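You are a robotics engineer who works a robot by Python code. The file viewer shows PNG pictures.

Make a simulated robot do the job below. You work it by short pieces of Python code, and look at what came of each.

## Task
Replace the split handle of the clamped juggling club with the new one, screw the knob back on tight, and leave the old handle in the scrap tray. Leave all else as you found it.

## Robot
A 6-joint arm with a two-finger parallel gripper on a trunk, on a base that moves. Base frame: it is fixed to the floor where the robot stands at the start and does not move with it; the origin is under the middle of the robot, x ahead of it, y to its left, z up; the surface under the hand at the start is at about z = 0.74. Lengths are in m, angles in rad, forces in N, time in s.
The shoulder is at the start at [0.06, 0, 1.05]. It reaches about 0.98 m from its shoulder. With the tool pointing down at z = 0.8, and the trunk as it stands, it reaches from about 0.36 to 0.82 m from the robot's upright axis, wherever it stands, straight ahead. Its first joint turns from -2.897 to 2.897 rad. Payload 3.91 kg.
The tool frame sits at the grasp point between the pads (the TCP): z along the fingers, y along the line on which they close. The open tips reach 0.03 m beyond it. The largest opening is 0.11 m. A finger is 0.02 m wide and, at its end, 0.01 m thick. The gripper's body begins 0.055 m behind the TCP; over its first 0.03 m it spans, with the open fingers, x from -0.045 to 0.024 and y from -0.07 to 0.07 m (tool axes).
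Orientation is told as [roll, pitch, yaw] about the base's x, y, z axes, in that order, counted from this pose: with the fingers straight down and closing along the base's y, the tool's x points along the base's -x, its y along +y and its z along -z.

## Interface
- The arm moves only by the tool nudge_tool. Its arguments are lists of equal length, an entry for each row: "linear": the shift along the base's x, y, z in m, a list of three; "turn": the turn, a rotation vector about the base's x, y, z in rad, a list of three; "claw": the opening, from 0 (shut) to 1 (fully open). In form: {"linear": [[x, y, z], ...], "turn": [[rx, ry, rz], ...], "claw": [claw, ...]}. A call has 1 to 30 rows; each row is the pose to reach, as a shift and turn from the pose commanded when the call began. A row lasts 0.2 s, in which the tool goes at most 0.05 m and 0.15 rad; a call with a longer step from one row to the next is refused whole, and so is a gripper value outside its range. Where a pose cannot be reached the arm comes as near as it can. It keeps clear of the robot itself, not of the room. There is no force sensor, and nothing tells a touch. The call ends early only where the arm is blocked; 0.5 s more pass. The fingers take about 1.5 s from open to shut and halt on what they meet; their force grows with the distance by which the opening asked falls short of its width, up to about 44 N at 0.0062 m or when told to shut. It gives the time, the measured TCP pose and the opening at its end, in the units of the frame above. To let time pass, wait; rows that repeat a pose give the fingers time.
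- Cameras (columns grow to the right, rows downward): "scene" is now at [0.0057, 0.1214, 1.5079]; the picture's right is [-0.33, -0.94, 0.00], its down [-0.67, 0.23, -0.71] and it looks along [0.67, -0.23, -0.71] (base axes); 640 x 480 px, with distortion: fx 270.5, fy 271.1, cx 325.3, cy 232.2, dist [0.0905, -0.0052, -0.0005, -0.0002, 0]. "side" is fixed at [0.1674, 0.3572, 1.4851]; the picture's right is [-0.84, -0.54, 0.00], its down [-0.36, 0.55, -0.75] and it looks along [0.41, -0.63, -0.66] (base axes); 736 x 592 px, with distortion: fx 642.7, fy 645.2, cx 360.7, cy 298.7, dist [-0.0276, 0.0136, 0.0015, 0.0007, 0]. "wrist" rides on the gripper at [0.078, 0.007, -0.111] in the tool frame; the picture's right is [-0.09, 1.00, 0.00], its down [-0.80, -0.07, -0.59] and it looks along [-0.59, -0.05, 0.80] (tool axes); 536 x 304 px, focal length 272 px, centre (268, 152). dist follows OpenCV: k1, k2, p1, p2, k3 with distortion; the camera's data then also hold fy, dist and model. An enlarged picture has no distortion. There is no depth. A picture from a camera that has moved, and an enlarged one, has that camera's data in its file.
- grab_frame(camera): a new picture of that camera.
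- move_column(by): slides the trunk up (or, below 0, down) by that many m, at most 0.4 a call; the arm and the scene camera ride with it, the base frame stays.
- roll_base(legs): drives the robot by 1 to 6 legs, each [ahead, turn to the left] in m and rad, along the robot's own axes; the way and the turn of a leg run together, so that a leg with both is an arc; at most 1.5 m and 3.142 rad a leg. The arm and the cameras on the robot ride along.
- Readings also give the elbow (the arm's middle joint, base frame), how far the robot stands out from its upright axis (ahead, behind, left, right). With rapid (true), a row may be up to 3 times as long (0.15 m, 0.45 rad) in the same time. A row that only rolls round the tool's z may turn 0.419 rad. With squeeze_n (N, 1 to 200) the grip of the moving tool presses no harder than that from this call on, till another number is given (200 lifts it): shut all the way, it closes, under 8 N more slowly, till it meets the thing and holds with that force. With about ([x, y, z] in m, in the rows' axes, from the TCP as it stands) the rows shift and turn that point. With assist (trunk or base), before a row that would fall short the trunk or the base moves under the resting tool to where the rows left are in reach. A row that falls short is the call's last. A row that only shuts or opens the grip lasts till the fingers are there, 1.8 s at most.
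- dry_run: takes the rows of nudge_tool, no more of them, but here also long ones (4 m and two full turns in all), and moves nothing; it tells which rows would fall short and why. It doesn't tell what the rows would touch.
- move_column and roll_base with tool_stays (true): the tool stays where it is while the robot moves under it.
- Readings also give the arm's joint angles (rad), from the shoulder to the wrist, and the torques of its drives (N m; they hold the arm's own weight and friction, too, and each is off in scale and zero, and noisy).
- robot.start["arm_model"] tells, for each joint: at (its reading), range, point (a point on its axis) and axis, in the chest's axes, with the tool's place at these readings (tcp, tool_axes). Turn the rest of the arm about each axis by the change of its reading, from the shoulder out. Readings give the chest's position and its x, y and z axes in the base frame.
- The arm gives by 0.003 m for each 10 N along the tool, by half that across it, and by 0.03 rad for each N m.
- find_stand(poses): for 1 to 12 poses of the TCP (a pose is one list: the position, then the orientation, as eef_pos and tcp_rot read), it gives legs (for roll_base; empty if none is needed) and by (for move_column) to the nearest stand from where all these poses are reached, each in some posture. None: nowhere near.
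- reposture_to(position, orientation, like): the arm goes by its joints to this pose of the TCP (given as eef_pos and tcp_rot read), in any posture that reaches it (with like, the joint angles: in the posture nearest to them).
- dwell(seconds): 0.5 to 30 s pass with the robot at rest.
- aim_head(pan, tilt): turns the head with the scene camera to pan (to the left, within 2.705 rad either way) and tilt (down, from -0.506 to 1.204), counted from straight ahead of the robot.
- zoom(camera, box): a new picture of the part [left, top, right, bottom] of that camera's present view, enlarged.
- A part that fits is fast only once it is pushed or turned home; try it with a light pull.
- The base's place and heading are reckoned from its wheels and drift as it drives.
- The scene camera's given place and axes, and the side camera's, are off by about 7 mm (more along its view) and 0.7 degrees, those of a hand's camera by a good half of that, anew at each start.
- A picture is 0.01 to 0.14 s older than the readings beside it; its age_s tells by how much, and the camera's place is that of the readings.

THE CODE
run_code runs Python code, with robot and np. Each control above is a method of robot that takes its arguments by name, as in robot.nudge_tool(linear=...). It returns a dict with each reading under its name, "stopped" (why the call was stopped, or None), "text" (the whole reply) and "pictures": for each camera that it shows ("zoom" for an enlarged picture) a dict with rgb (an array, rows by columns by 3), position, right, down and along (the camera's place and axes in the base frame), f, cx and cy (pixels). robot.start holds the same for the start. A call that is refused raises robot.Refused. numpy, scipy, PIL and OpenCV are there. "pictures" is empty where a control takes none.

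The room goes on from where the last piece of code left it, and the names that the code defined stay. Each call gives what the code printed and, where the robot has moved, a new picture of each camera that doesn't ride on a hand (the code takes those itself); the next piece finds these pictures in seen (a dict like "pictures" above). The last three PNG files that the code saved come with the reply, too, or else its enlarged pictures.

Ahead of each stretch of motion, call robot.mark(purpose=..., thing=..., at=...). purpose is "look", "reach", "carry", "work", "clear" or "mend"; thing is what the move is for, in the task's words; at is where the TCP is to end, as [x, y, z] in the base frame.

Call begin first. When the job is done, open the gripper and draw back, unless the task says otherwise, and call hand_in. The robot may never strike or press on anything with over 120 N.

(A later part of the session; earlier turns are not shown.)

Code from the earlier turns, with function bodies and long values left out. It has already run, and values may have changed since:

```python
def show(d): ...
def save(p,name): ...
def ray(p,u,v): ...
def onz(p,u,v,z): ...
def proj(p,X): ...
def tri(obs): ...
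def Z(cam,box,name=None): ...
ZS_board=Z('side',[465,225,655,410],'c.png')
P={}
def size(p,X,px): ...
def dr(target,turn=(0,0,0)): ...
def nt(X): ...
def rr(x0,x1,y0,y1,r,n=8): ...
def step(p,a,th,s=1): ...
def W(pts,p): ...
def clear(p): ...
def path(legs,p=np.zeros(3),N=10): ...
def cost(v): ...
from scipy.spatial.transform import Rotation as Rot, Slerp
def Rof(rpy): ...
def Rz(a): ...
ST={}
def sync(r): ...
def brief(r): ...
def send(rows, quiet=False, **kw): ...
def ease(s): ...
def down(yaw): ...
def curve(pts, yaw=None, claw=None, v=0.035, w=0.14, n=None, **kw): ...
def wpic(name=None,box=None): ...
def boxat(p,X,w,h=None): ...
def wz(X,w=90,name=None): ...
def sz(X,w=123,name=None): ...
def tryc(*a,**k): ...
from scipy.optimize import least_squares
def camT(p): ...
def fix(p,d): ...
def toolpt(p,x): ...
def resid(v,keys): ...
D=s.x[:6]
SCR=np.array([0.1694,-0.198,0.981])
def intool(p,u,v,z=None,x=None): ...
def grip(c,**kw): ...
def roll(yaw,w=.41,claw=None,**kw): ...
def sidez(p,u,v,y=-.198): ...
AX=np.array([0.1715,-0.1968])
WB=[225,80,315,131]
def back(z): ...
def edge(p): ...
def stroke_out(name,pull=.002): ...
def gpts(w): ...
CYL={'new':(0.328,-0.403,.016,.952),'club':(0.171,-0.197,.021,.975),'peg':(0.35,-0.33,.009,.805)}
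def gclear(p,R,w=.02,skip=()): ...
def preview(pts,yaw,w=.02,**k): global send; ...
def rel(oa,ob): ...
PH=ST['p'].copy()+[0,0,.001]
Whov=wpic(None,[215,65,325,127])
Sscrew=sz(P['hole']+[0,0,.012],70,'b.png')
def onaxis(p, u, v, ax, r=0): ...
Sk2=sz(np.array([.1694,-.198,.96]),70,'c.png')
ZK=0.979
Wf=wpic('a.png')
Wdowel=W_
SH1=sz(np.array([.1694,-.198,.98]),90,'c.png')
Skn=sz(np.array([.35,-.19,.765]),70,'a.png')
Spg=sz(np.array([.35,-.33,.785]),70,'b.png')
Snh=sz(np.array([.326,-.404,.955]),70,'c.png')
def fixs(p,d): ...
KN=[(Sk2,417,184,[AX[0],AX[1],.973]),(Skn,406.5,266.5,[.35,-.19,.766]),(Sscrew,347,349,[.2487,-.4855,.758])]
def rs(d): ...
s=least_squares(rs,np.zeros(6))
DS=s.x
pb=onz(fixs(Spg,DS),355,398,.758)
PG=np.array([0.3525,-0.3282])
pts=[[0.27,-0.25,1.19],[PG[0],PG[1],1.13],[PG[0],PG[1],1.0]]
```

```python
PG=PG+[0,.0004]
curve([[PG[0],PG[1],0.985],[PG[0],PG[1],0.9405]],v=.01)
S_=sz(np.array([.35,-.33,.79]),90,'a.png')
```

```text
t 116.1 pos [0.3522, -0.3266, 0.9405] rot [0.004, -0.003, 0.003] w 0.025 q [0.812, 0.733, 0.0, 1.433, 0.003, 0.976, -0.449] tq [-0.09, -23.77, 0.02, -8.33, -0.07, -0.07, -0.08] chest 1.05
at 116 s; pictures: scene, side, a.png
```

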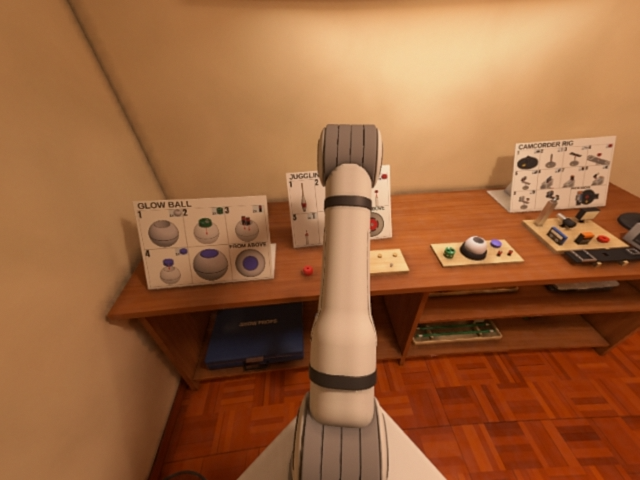

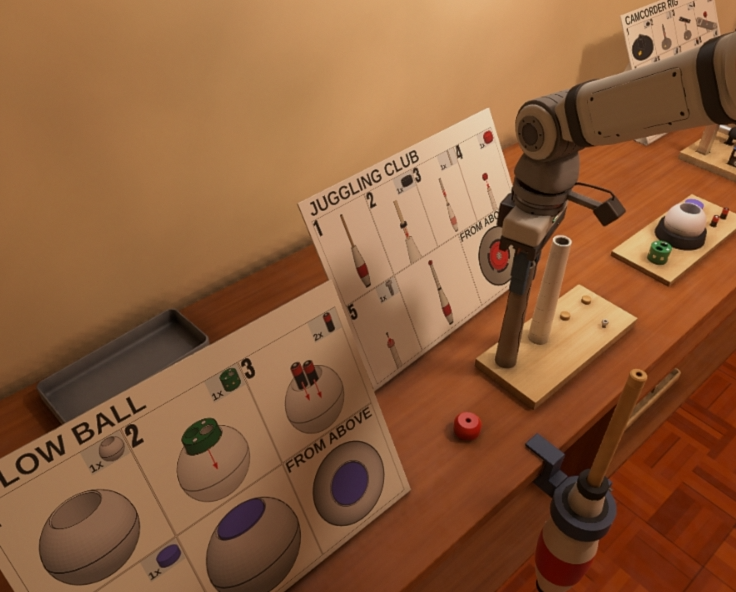

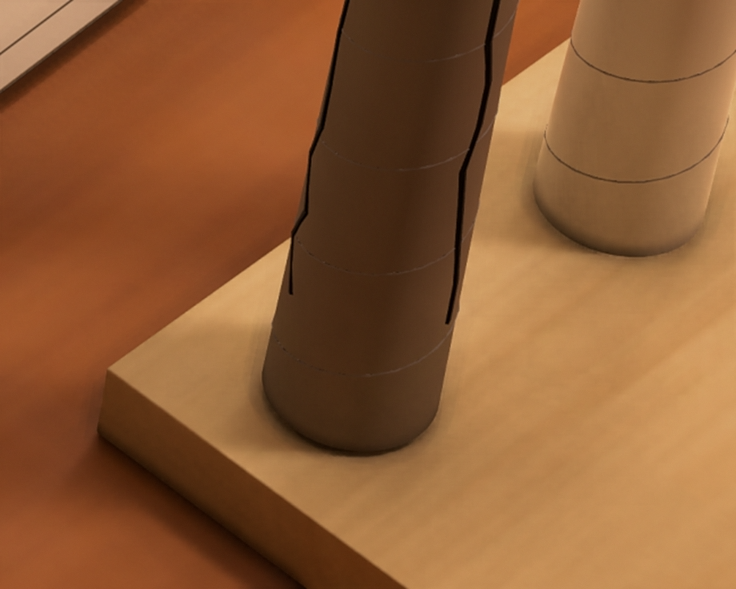

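```python
robot.mark(purpose='clear',thing='the split handle',at=[0.3525,-0.328,1.0])
send([(ST['p'].copy(),ST['R'],.40)]*3,quiet=True)
NH=np.array([0.33,-0.4063])
CYL['old']=(PG[0],PG[1],.016,.948);CYL.pop('peg')
robot.mark(purpose='reach',thing='the new handle',at=[0.33,-0.4063,0.94])
pts=[[PG[0],PG[1],1.01],[PG[0],PG[1],1.04],[NH[0],NH[1],1.03],[NH[0],NH[1],0.99]]
rows=preview(pts,0.0,w=.044,v=.025)
print([p.round(3) for p,R,c in rows])
curve(pts,v=.025)
W_=wpic('a.png',[205,55,335,129])
```

```text
9 {'new': (np.float64(0.0133), 8), 'club': (np.float64(0.1223), 0), 'old': (np.float64(0.0056), 1)}
[array([ 0.352, -0.328,  0.952]), array([ 0.352, -0.328,  0.969]), array([ 0.352, -0.33 ,  0.989]), array([ 0.35 , -0.338,  1.009]), array([ 0.345, -0.355,  1.022]), array([ 0.339, -0.376,  1.022]), array([ 0.334, -0.393,  1.014]), array([ 0.331, -0.404,  1.001]), array([ 0.33 , -0.406,  0.99 ])]
t 119.5 pos [0.3293, -0.4054, 0.9899] rot [0.004, -0.001, 0.003] w 0.0442 q [0.935, 0.724, 0.0, 1.304, 0.003, 1.115, -0.572] tq [0.08, -23.9, 0.01, -8.82, -0.16, -0.07, -0.01] chest 1.05
at 120 s; pictures: scene, side, a.png
```

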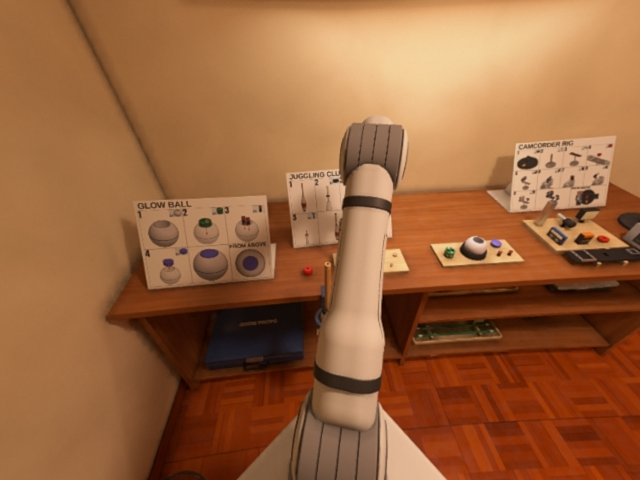

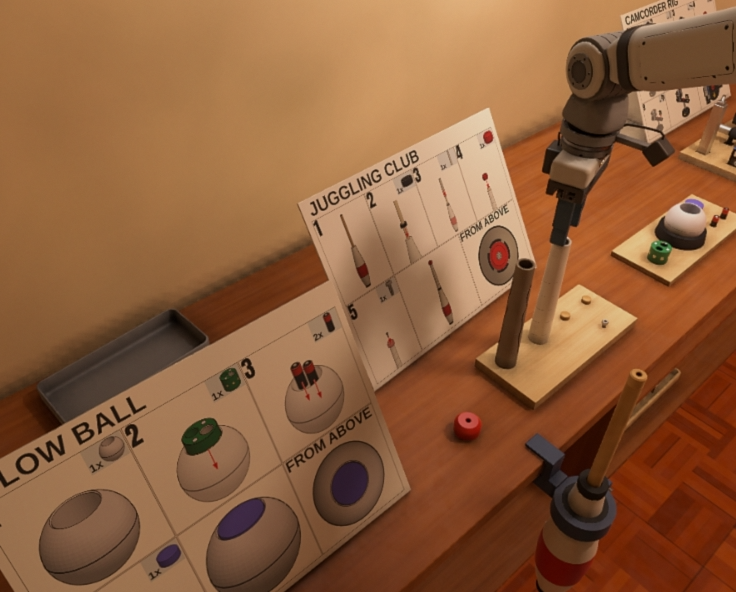

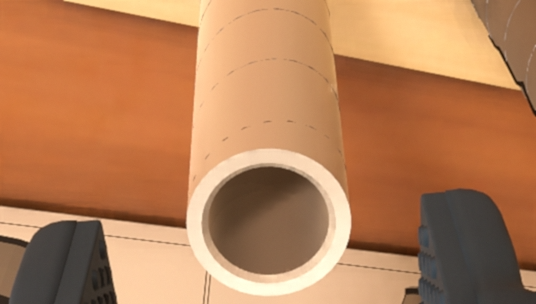

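```python
e=intool(W_,269,224,z=0.99-.948);print(e, 'ref dowel',intool(Wdowel,264.5,235.5,z=1.0-.963))
ref=intool(Wdowel,264.5,235.5,z=1.0-.963)
dxy=(W_['tR']@np.r_[(e-ref)[:2],0])[:2];print(dxy)
NH=NH+np.clip(dxy,-.002,.002)
curve([[NH[0],NH[1],0.97],[NH[0],NH[1],0.940]],v=.025)
grip(0.15)
robot.mark(purpose='carry',thing='the new handle, onto the dowel',at=[0.171,-0.197,1.165])
curve([[NH[0],NH[1],1.01]],v=.018)
pts=[[NH[0],NH[1],1.12],[0.27,-0.33,1.22],[AX[0],AX[1],1.21],[AX[0],AX[1],1.165]]
rows=preview(pts,0.0,w=.025,v=.03)
print([(p.round(3),round(np.hypot(*(p[:2]-PG)),3),round(np.hypot(*(p[:2]-AX)),3)) for p,R,c in rows])
WN0=wpic('a.png',[215,0,325,62])
```

```text
[-0.0005  0.0001  0.042 ] ref dowel [ 0.0008 -0.0004  0.037 ]
[0.0012 0.0005]
t 120.6 pos [0.3304, -0.4049, 0.9404] rot [0.004, -0.001, 0.003] w 0.0442 q [0.934, 0.78, 0.0, 1.347, 0.003, 1.016, -0.571] tq [-0.24, -24.01, 0.04, -8.27, -0.06, -0.1, -0.03] chest 1.05  
t 121.3 pos [0.3307, -0.4045, 0.9395] rot [0.004, -0.001, 0.003] w 0.0251 q [0.934, 0.778, 0.0, 1.347, 0.003, 1.016, -0.571] tq [-0.02, -24.28, 0.07, -8.43, -0.07, -0.05, -0.06] chest 1.0499  
t 122.7 pos [0.3302, -0.4061, 1.0096] rot [0.004, -0.003, 0.003] w 0.0251 q [0.935, 0.707, 0.0, 1.278, 0.003, 1.159, -0.571] tq [-0.08, -23.87, 0.06, -9.19, -0.09, 0.04, -0.06] chest 1.0499  
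16 {'new': (np.float64(0.0458), 0), 'club': (np.float64(0.16), 15), 'old': (np.float64(0.0548), 0)}
[(array([ 0.331, -0.405,  1.024]), np.float64(0.081), np.float64(0.262)), (array([ 0.329, -0.403,  1.041]), np.float64(0.079), np.float64(0.26)), (array([ 0.326, -0.399,  1.062]), np.float64(0.076), np.float64(0.255)), (array([ 0.32 , -0.392,  1.084]), np.float64(0.072), np.float64(0.246)), (array([ 0.312, -0.382,  1.106]), np.float64(0.067), np.float64(0.233)), (array([ 0.302, -0.368,  1.127]), np.float64(0.065), np.float64(0.215)), (array([ 0.289, -0.352,  1.147]), np.float64(0.068), np.float64(0.194)), (array([ 0.274, -0.332,  1.163]), np.float64(0.079), np.float64(0.17)), (array([ 0.258, -0.312,  1.176]), np.float64(0.096), np.float64(0.144)), (array([ 0.242, -0.29 ,  1.186]), np.float64(0.117), np.float64(0.117)), (array([ 0.225, -0.269,  1.191]), np.float64(0.14), np.float64(0.09)), (array([ 0.21 , -0.248,  1.193]), np.float64(0.163), np.float64(0.064)), (array([ 0.196, -0.229,  1.192]), np.float64(0.185), np.float64(0.04)), (array([ 0.184, -0.213,  1.187]), np.float64(0.204), np.float64(0.02)), (array([ 0.175, -0.201,  1.177]), np.float64(0.218), np.float64(0.005)), (array([ 0.172, -0.197,  1.165]), np.float64(0.223), np.float64(0.0))]
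at 123 s; pictures: scene, side, a.png
```

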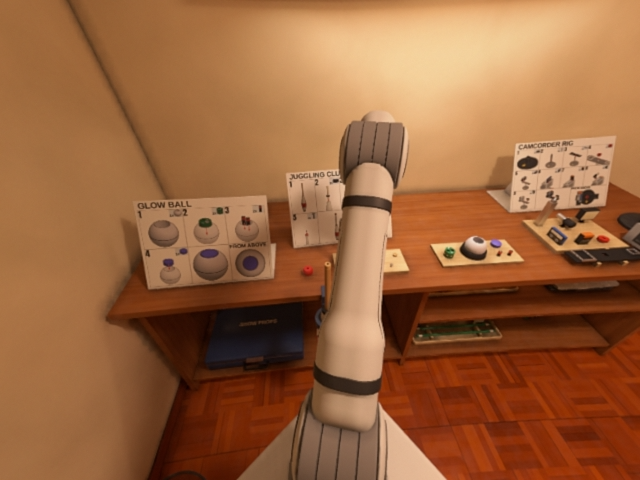

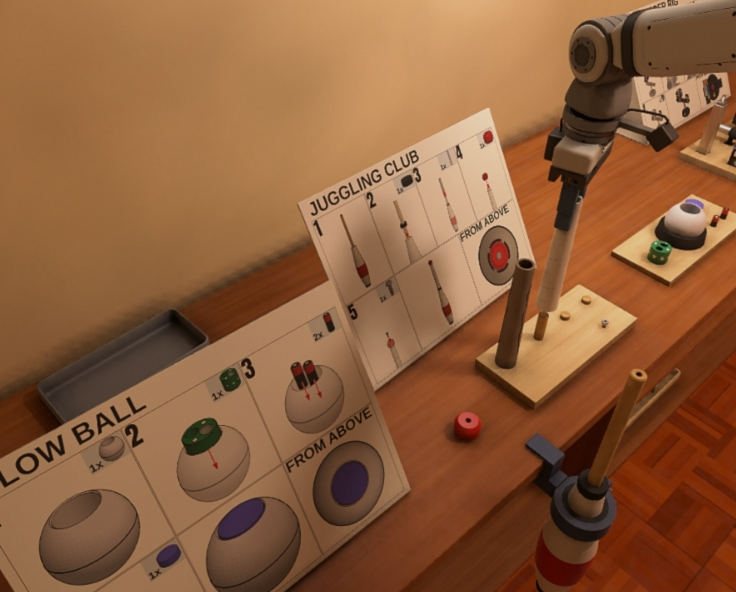

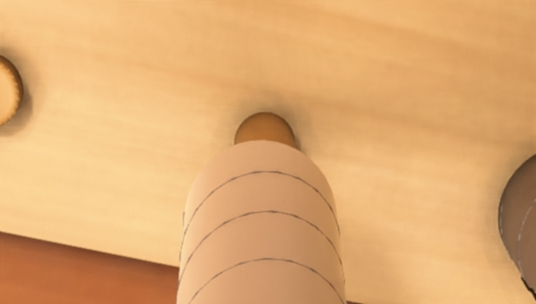

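```python
pts=[[NH[0]-.01,NH[1],1.11],[0.24,-0.35,1.21],[AX[0],AX[1],1.205],[AX[0]+.001,AX[1],1.165]]
curve(pts,v=.033)
WN1=wpic('a.png',[215,0,325,62]); SN1=sz(np.array([.1694,-.198,.98]),90,'b.png')
```

```text
t 125.9 pos [0.1697, -0.1956, 1.1653] rot [0.004, -0.003, 0.003] w 0.0251 q [0.71, 0.014, 0.0, 1.874, 0.003, 1.255, -0.346] tq [0.15, -10.46, -0.03, -9.08, 0.03, -0.09, -0.08] chest 1.05
at 126 s; pictures: scene, side, a.png, b.png
```

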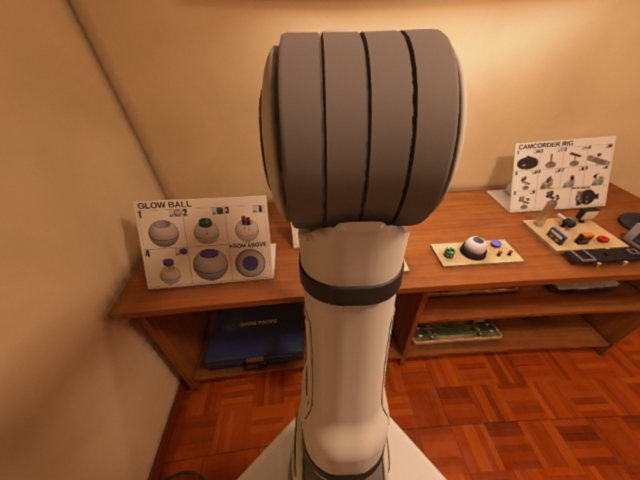

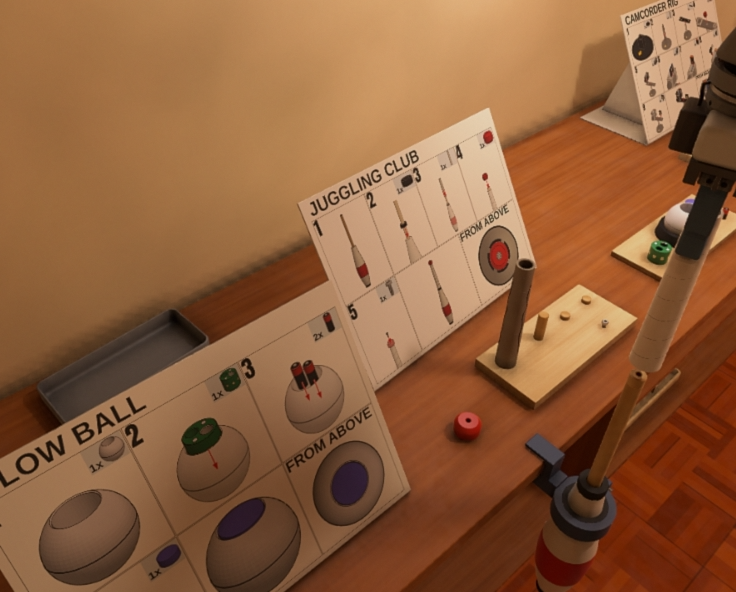

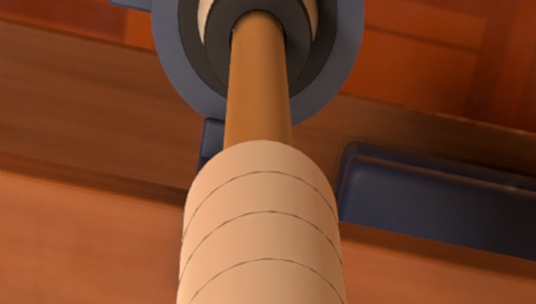

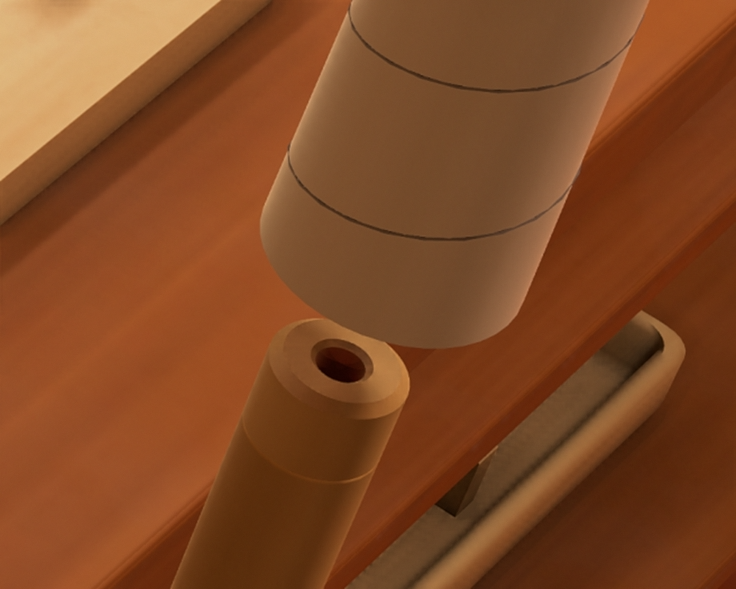

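```python
robot.mark(purpose='work',thing='the new handle (slide onto the dowel)',at=[0.171,-0.197,0.939])
x0=AX[0]+.0023
curve([[x0,AX[1]-.0002,1.158],[x0,AX[1]-.0002,1.15],[x0,AX[1]-.0002,1.125]],v=.008)
S_=sz(np.array([.1694,-.198,.96]),90,'a.png');W_=wpic('b.png',[215,0,325,62])
```

```text
t 127.8 pos [0.1722, -0.1966, 1.1256] rot [0.004, -0.001, 0.003] w 0.0251 q [0.709, 0.044, 0.0, 1.95, 0.003, 1.148, -0.346] tq [-0.14, -11.12, -0.01, -8.87, -0.08, -0.14, -0.04] chest 1.0499
at 128 s; pictures: scene, side, a.png, b.png
```

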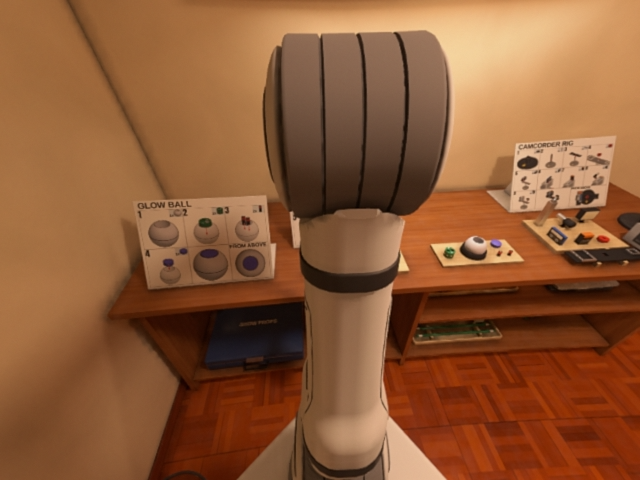

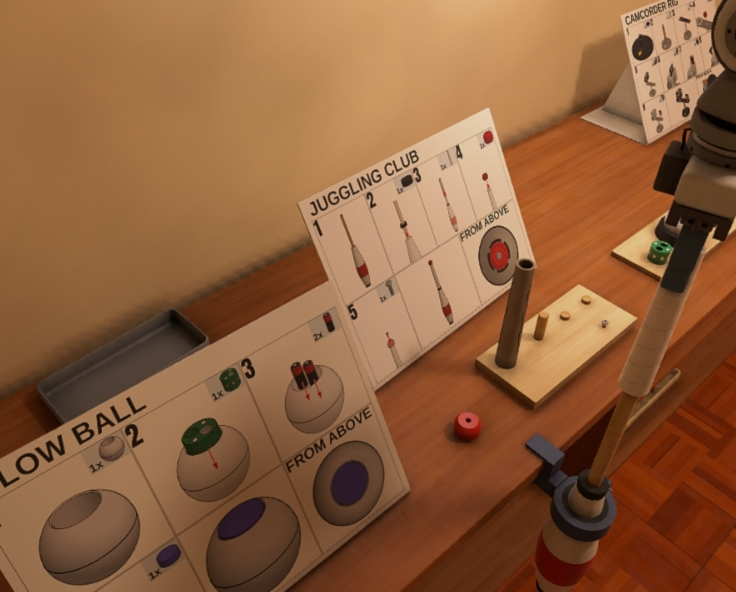

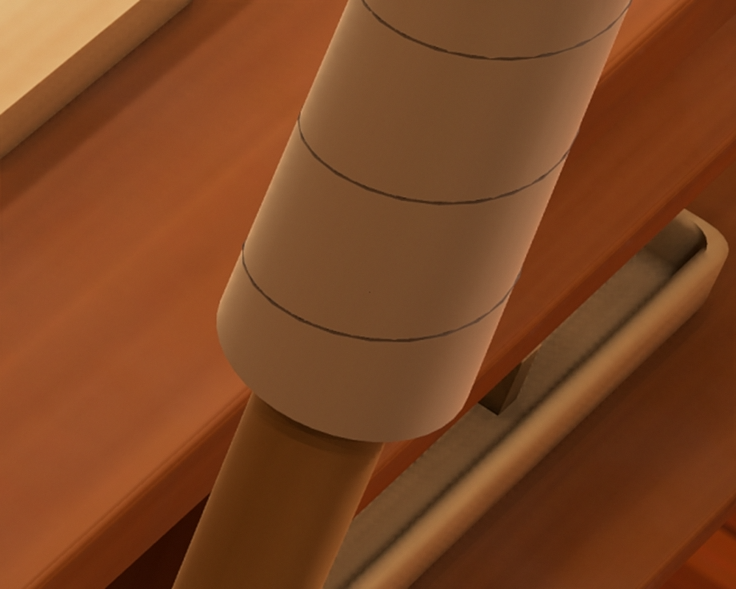

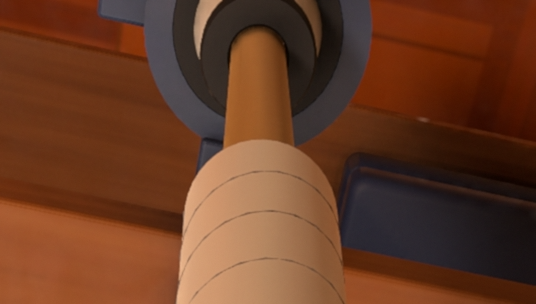

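```python
r=curve([[AX[0]+.0005,AX[1],0.95]],v=.022)
if not r['stopped']:
    curve([[AX[0]+.0003,AX[1],0.9355]],v=.005)
WN2=wpic('a.png',[175,0,365,200]); SN2=sz(np.array([.1694,-.198,.85]),260,'b.png'); SN3=sz(np.array([.1694,-.198,.765]),80,'c.png')
```

```text
t 130.2 pos [0.1697, -0.1963, 0.9491] rot [0.002, -0.003, 0.003] w 0.025 q [0.709, 0.284, 0.0, 2.194, 0.003, 0.661, -0.347] tq [-0.05, -14.07, 0.03, -5.29, 0.09, 0.46, -0.05] chest 1.05  
t 131.2 pos [0.1724, -0.1971, 0.9369] rot [0.002, -0.003, 0.003] w 0.025 q [0.709, 0.311, 0.0, 2.201, 0.003, 0.63, -0.347] tq [-0.16, -11.32, 0.0, -5.07, -0.06, -0.13, -0.04] chest 1.0501
at 131 s; pictures: scene, side, a.png, b.png, c.png
```

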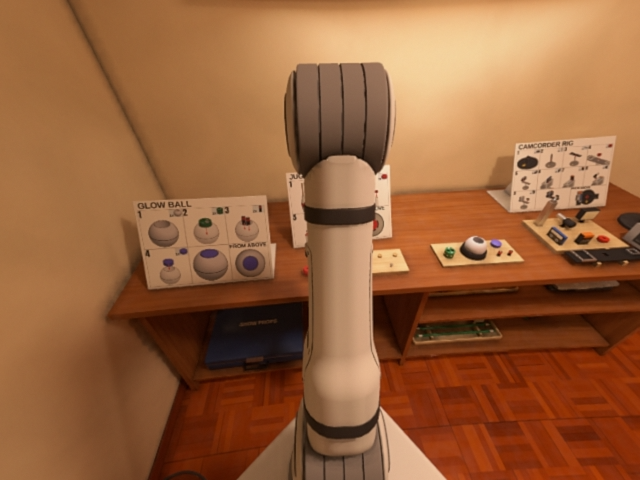

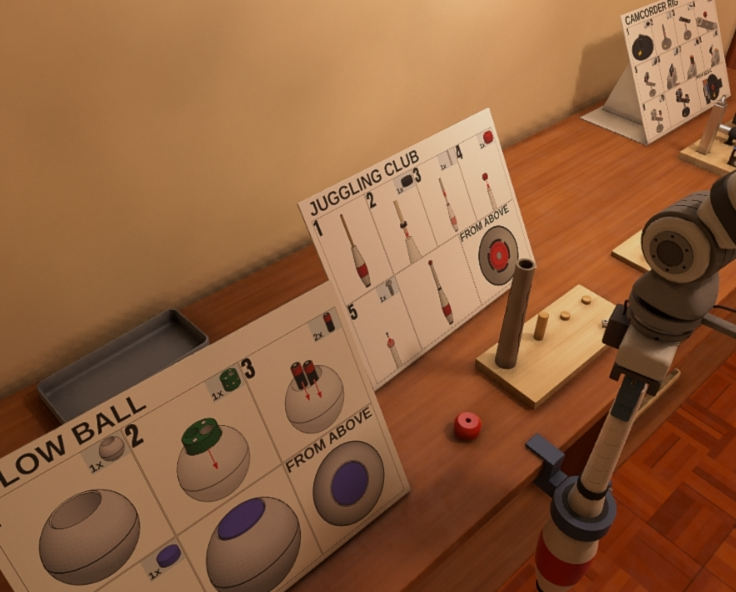

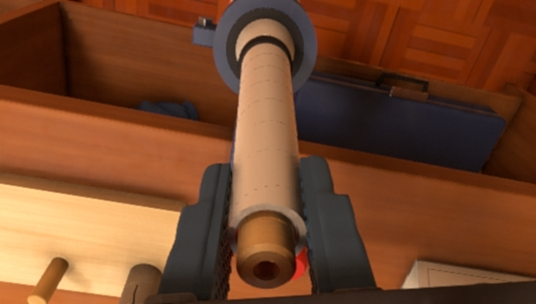

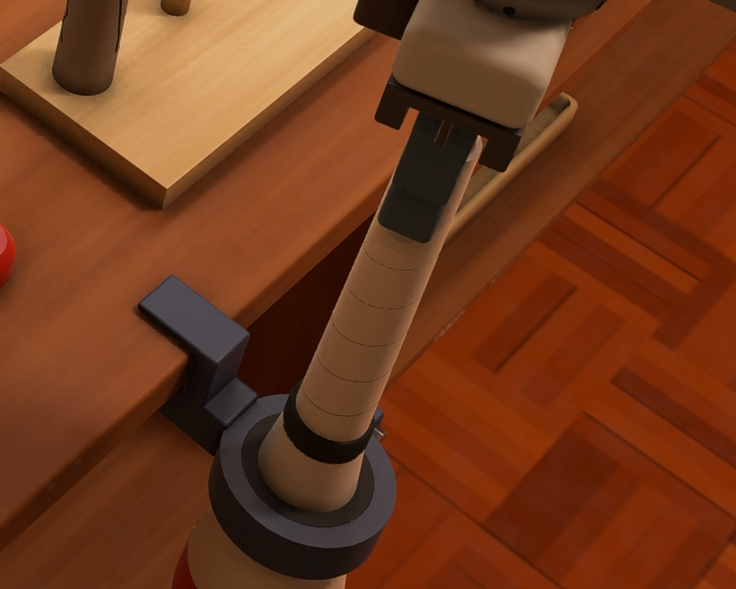

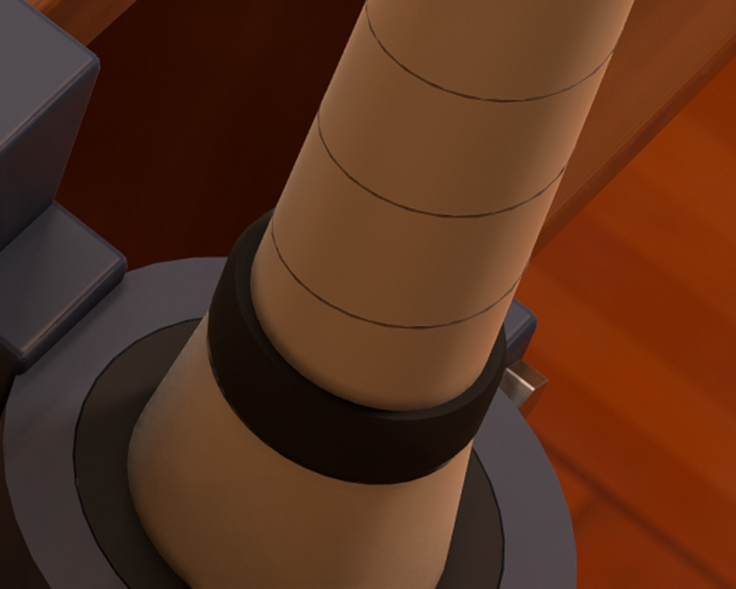

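```python
robot.mark(purpose='clear',thing='the new handle',at=[0.171,-0.197,1.01])
send([(np.r_[AX,0.9375],ST['R'],.42)]*3,quiet=True)
CYL.pop('new');CYL['club']=(AX[0],AX[1],.014,.963)
robot.mark(purpose='reach',thing='the knob',at=[0.35,-0.19,0.772])
pts=[[AX[0],AX[1],1.03],[AX[0],AX[1],1.10],[0.29,-0.19,1.09],[0.37,-0.19,1.02],[0.35,-0.19,0.90],[0.35,-0.19,0.815]]
rows=preview(pts,0.0,w=.046,v=.04)
print([p.round(3) for p,R,c in rows][:7])
curve(pts,claw=.47,v=.04)
Sd2=sz(np.array([.1694,-.198,.955]),70,'a.png'); W_=wpic('b.png',[205,55,335,129])
print(intool(W_,268,152,z=.815-.766))
```

```text
15 {'club': (np.float64(0.009), 1), 'old': (np.float64(0.0498), 11)}
[array([ 0.172, -0.197,  0.955]), array([ 0.173, -0.197,  0.979]), array([ 0.177, -0.197,  1.006]), array([ 0.189, -0.196,  1.034]), array([ 0.215, -0.195,  1.054]), array([ 0.251, -0.193,  1.055]), array([ 0.284, -0.192,  1.04 ])]
t 135.5 pos [0.3489, -0.1892, 0.8166] rot [0.002, -0.003, 0.003] w 0.052 q [0.595, 0.833, 0.0, 1.658, 0.003, 0.649, -0.232] tq [-0.12, -23.33, 0.17, -6.32, -0.08, -0.13, -0.04] chest 1.05  
[0.0082 0.001  0.049 ]
at 135 s; pictures: scene, side, a.png, b.png
```

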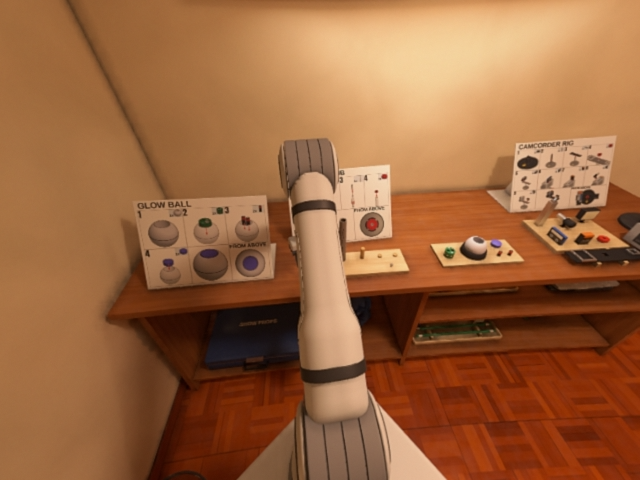

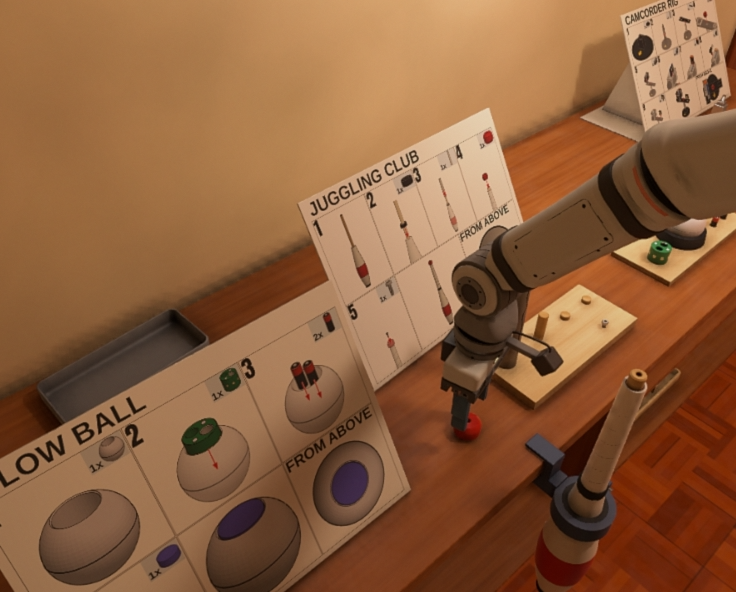

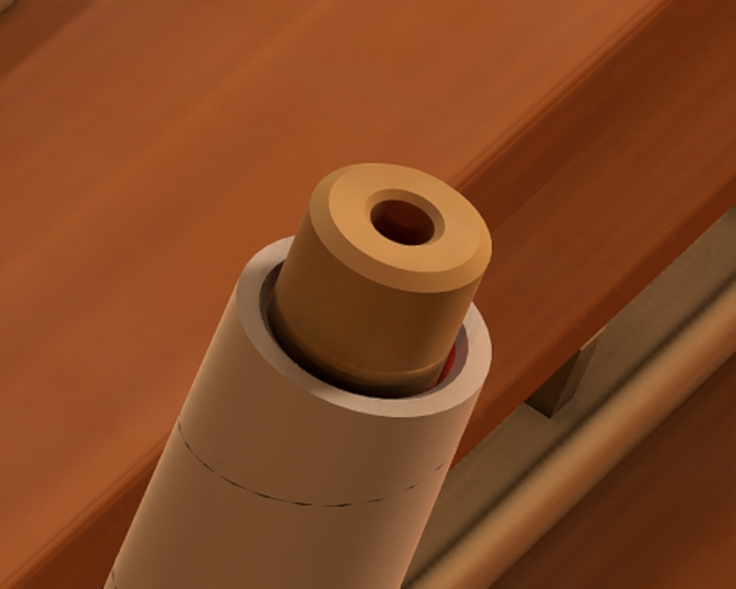

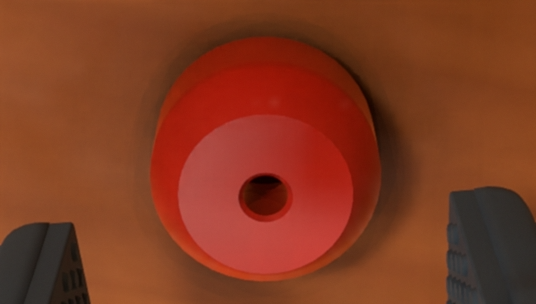

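```python
print(intool(W_,265.5,197.5,z=.815-.766))
curve([[0.35,-0.19,0.7728]],v=.015)
grip(0.25)
WK4=wpic('a.png',[195,70,345,200])
robot.mark(purpose='carry',thing='the knob, onto the dowel',at=[0.171,-0.197,1.0])
pts=[[0.35,-0.19,0.93],[0.34,-0.19,1.07],[AX[0],AX[1],1.10],[AX[0],AX[1],ZK+.04]]
rows=preview(pts,0.0,w=.037)
print([p.round(3) for p,R,c in rows][-6:])
curve(pts)
WK5=wpic('b.png',[195,70,345,200]); SK5=sz(np.array([.1694,-.198,.975]),90,'c.png')
```

```text
[ 0.0006 -0.0001  0.049 ]
t 136.7 pos [0.3498, -0.1898, 0.7726] rot [0.002, -0.003, 0.003] w 0.052 q [0.595, 0.911, 0.0, 1.642, 0.003, 0.586, -0.232] tq [0.15, -24.01, -0.04, -5.78, -0.07, -0.07, -0.05] chest 1.05  
t 137.4 pos [0.3499, -0.1897, 0.7724] rot [0.002, -0.003, 0.003] w 0.0361 q [0.595, 0.911, 0.0, 1.642, 0.003, 0.586, -0.232] tq [-0.17, -23.71, -0.01, -6.09, -0.08, 0.01, -0.06] chest 1.0499  
15 {'club': (np.float64(0.0264), 14), 'old': (np.float64(0.0497), 4)}
[array([ 0.267, -0.193,  1.041]), array([ 0.24 , -0.194,  1.055]), array([ 0.212, -0.195,  1.059]), array([ 0.188, -0.196,  1.051]), array([ 0.174, -0.197,  1.035]), array([ 0.172, -0.197,  1.019])]
t 140.9 pos [0.1706, -0.1955, 1.0186] rot [0.002, -0.003, 0.003] w 0.0361 q [0.709, 0.162, 0.0, 2.126, 0.003, 0.852, -0.346] tq [-0.42, -12.78, -0.07, -8.03, -0.15, 0.02, -0.01] chest 1.05
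at 141 s; pictures: scene, side, a.png, b.png, c.png
```

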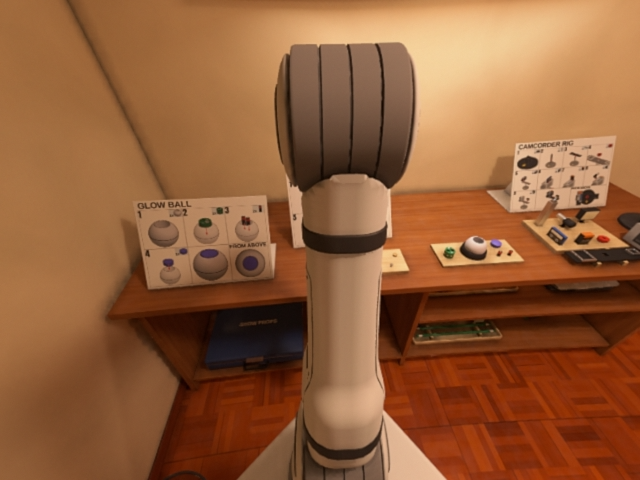

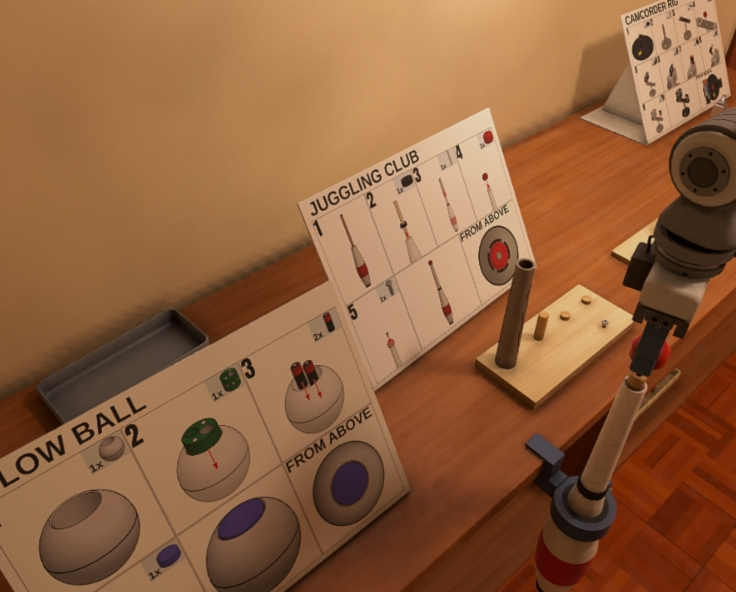

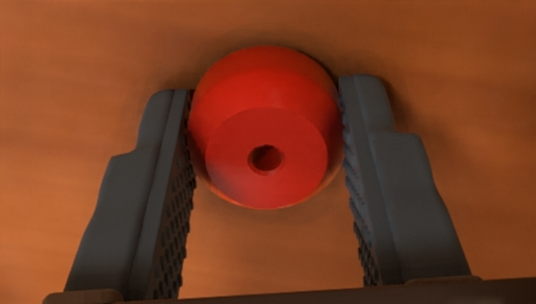

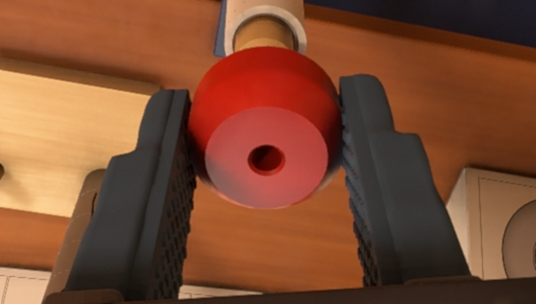

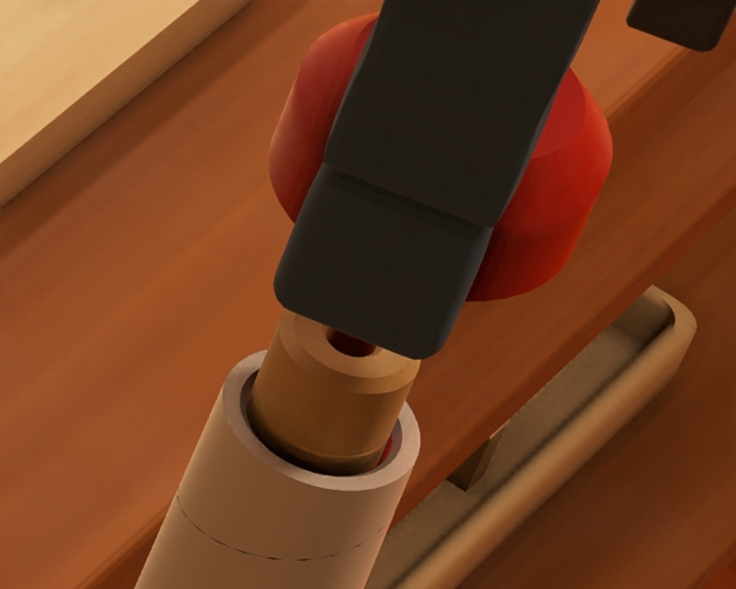

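```python
robot.mark(purpose='work',thing='the knob (seat on the dowel)',at=[0.172,-0.197,0.979])
curve([[AX[0]+.0009,AX[1],ZK+.033],[AX[0]+.0009,AX[1],ZK+.025],[AX[0]+.0009,AX[1],ZK-.0025]],v=.007)
WK6=wpic('a.png',[195,70,345,200]); S_=sz(np.array([.1694,-.198,.96]),70,'b.png')
```

```text
t 142.8 pos [0.1715, -0.1971, 0.9797] rot [0.002, -0.003, 0.003] w 0.0361 q [0.709, 0.232, 0.0, 2.166, 0.003, 0.744, -0.346] tq [0.02, -11.57, -0.04, -5.73, -0.05, -0.37, -0.09] chest 1.0501
at 143 s; pictures: scene, side, a.png, b.png
```

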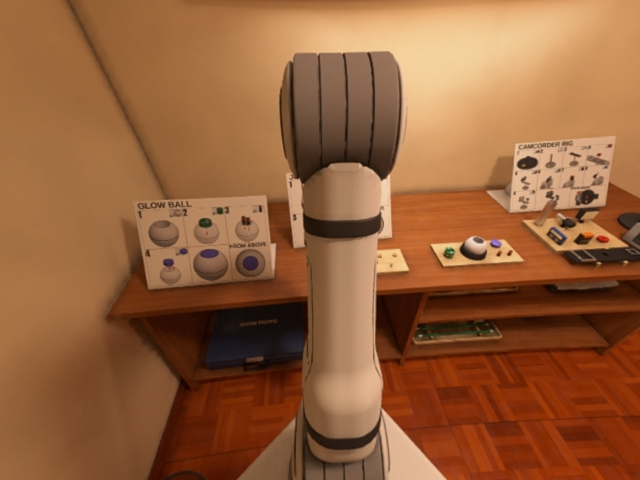

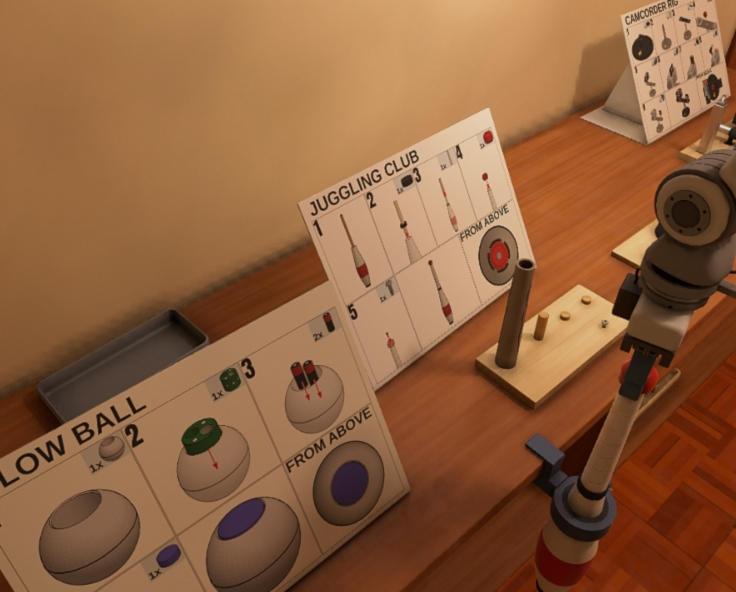

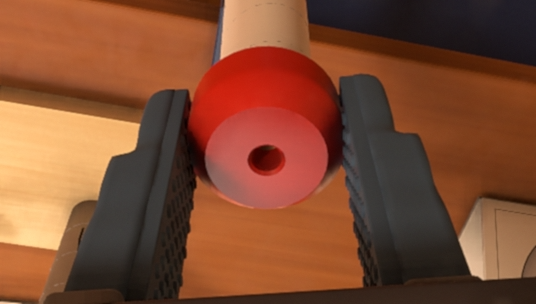

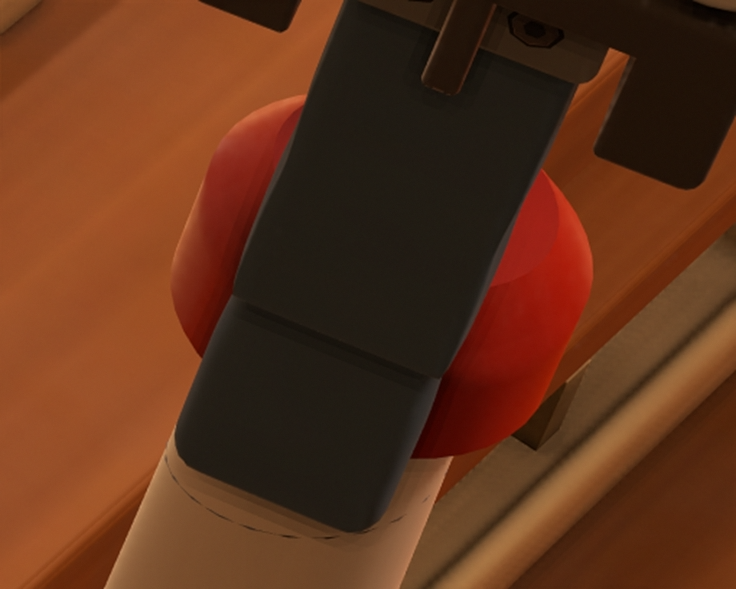

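```python
save(Whov,'a.png')
Sscrew2=sz(P['hole']+[0,0,.006],40,'b.png')
print({a:b for a,b in Whov.items() if a!='rgb'})
```

```text
{'position': array([ 0.208 , -0.5532,  0.9368]), 'right': array([-0.8513,  0.5247, -0.0025]), 'down': array([0.4215, 0.6867, 0.5923]), 'along': array([ 0.3126,  0.5031, -0.8057]), 'f': 1323.5, 'cx': 258.3, 'cy': 424.9, 'age_s': 0.128, 'tp': array([ 0.2488, -0.4849,  0.8236]), 'tR': array([[-0.4491, -0.8935, -0.0005],
       [-0.8935,  0.4491, -0.0054],
       [ 0.005 , -0.002 , -1.    ]])}
at 143 s; pictures: a.png, b.png
```

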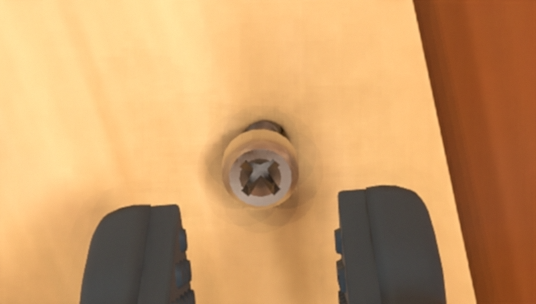

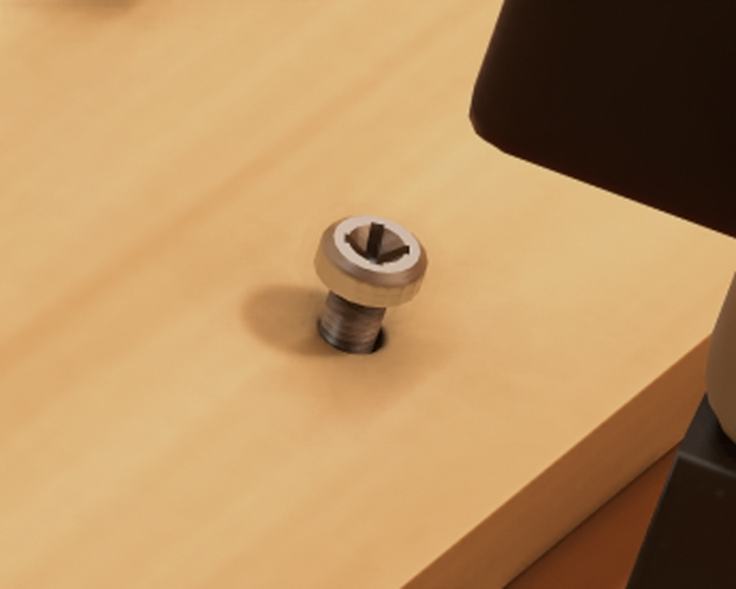

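```python
Wd=fix(Whov,D)
d=rel([(Wd,263.5,141),(fixs(Sscrew2,DS),352.5,330)],[(Wd,260,178),(fixs(Sscrew2,DS),377,244)])
print(np.degrees(np.arctan2(d[1],d[0])),np.degrees(np.arctan2(np.hypot(*d[:2]),d[2])))
```

```text
A [ 0.2495 -0.4862  0.7581] [0.0009 0.0009] B [ 0.25   -0.4864  0.7702] [0.0008 0.0008] B-A [ 0.0004 -0.0003  0.0121]
-32.65375965226738 2.4059975136935297
at 143 s; pictures: none, as the robot has not moved
```

```python
robot.mark(purpose='clear',thing='the knob',at=[0.172,-0.197,1.03])
send([(np.r_[AX[0]+.0009,AX[1],ZK-.0005],ST['R'],.48)]*3,quiet=True)
CYL['club']=(AX[0],AX[1],.019,.973)
curve([[AX[0]+.0009,AX[1],1.018]],v=.02,quiet=True)
Wkn=wpic('a.png',[205,55,335,129])
robot.mark(purpose='reach',thing='the screw in the board',at=[0.2487,-0.4855,0.795])
pts=[[AX[0],AX[1]-.03,1.07],[0.20,-0.42,1.06],[0.245,-0.4855,0.95],PH+[0,0,.03]]
rows=preview(pts,1.1,w=.05,v=.04)
curve(pts,yaw=1.1,claw=.16,v=.04)
W_=wpic('b.png',[215,65,325,127]); Sk3=sz(np.array([.1694,-.198,.96]),70,'c.png')
```

```text
14 {'club': (np.float64(0.0279), 0), 'old': (np.float64(0.1088), 9)}
t 148.2 pos [0.2493, -0.4842, 0.8259] rot [0.003, -0.007, 1.103] w 0.0181 q [1.115, 0.911, 0.0, 1.449, 0.007, 0.785, -1.855] tq [0.27, -25.04, -0.04, -7.17, -0.07, -0.12, -0.05] chest 1.05
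at 148 s; pictures: scene, side, a.png, b.png, c.png
```

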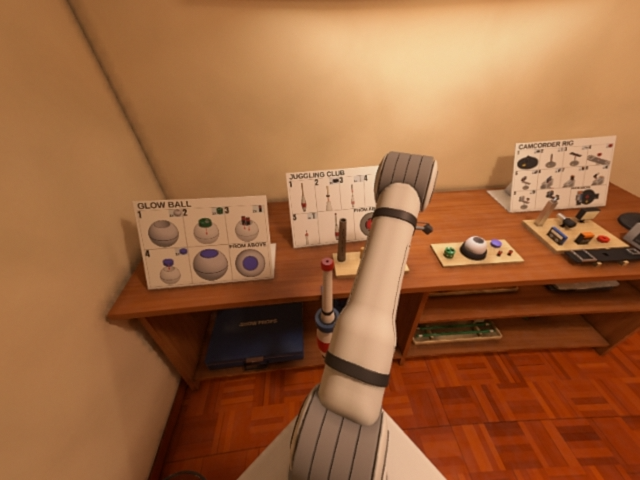

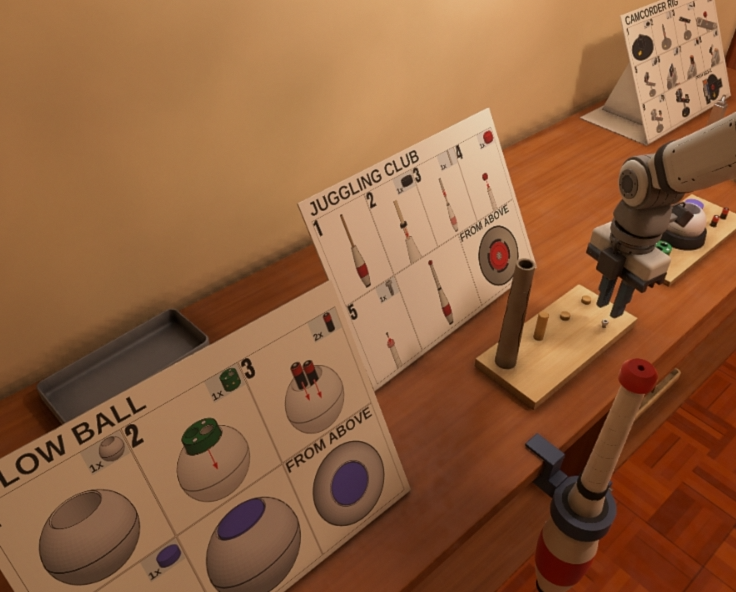

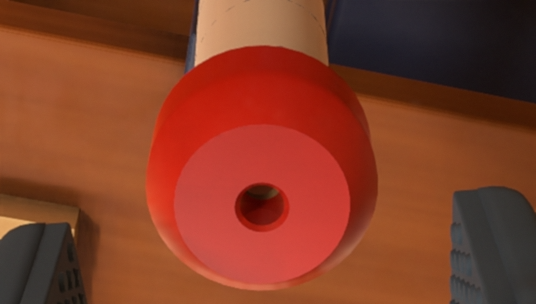

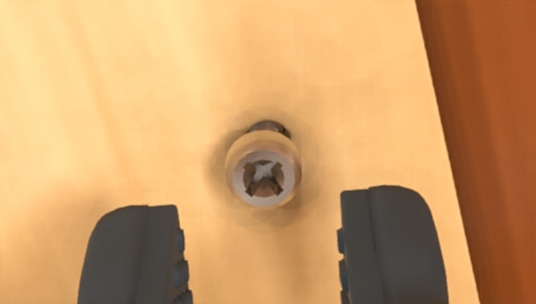

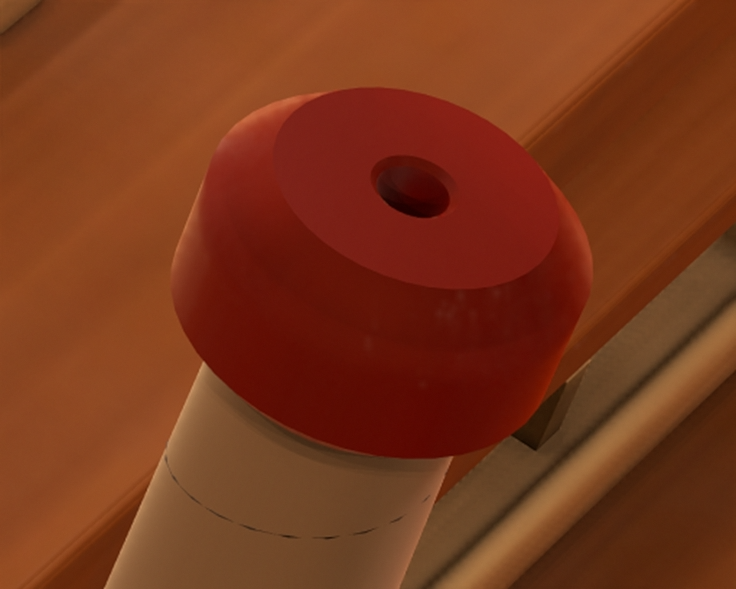

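```python
curve([PH+[0,0,.0005]],v=.012,quiet=True)
grip(0.0)
Wg=wpic('a.png',WB)
robot.mark(purpose='carry',thing='the screw, into the knob',at=[0.171,-0.197,1.008])
curve([PH+[0,0,.025]],v=.01,quiet=True)
pts=[[0.235,-0.4855,0.98],[0.18,-0.38,1.10],[AX[0],AX[1]-.015,1.09],[AX[0]+.0003,AX[1],1.028]]
rows=preview(pts,2.58,w=.01,v=.04)
curve(pts,yaw=2.58,v=.04)
W_=wpic('b.png',WB); S_=sz(SCR+[0,0,.005],70,'c.png')
```

```text
t 150.1 pos [0.2466, -0.4844, 0.7947] rot [0.002, -0.006, 1.101] w 0.0096 q [1.115, 0.96, 0.0, 1.445, 0.007, 0.74, -1.854] tq [0.05, -24.87, -0.09, -7.03, -0.09, -0.05, -0.06] chest 1.0499  
15 {'club': (np.float64(0.025), 14), 'old': (np.float64(0.1022), 2)}
t 154.8 pos [0.1719, -0.1961, 1.029] rot [0.002, -0.001, 2.58] w 0.0096 q [0.707, 0.154, 0.0, 2.11, -0.002, 0.881, -2.918] tq [0.31, -12.85, -0.02, -8.07, 0.0, 0.02, -0.09] chest 1.05
at 155 s; pictures: scene, side, a.png, b.png, c.png
```

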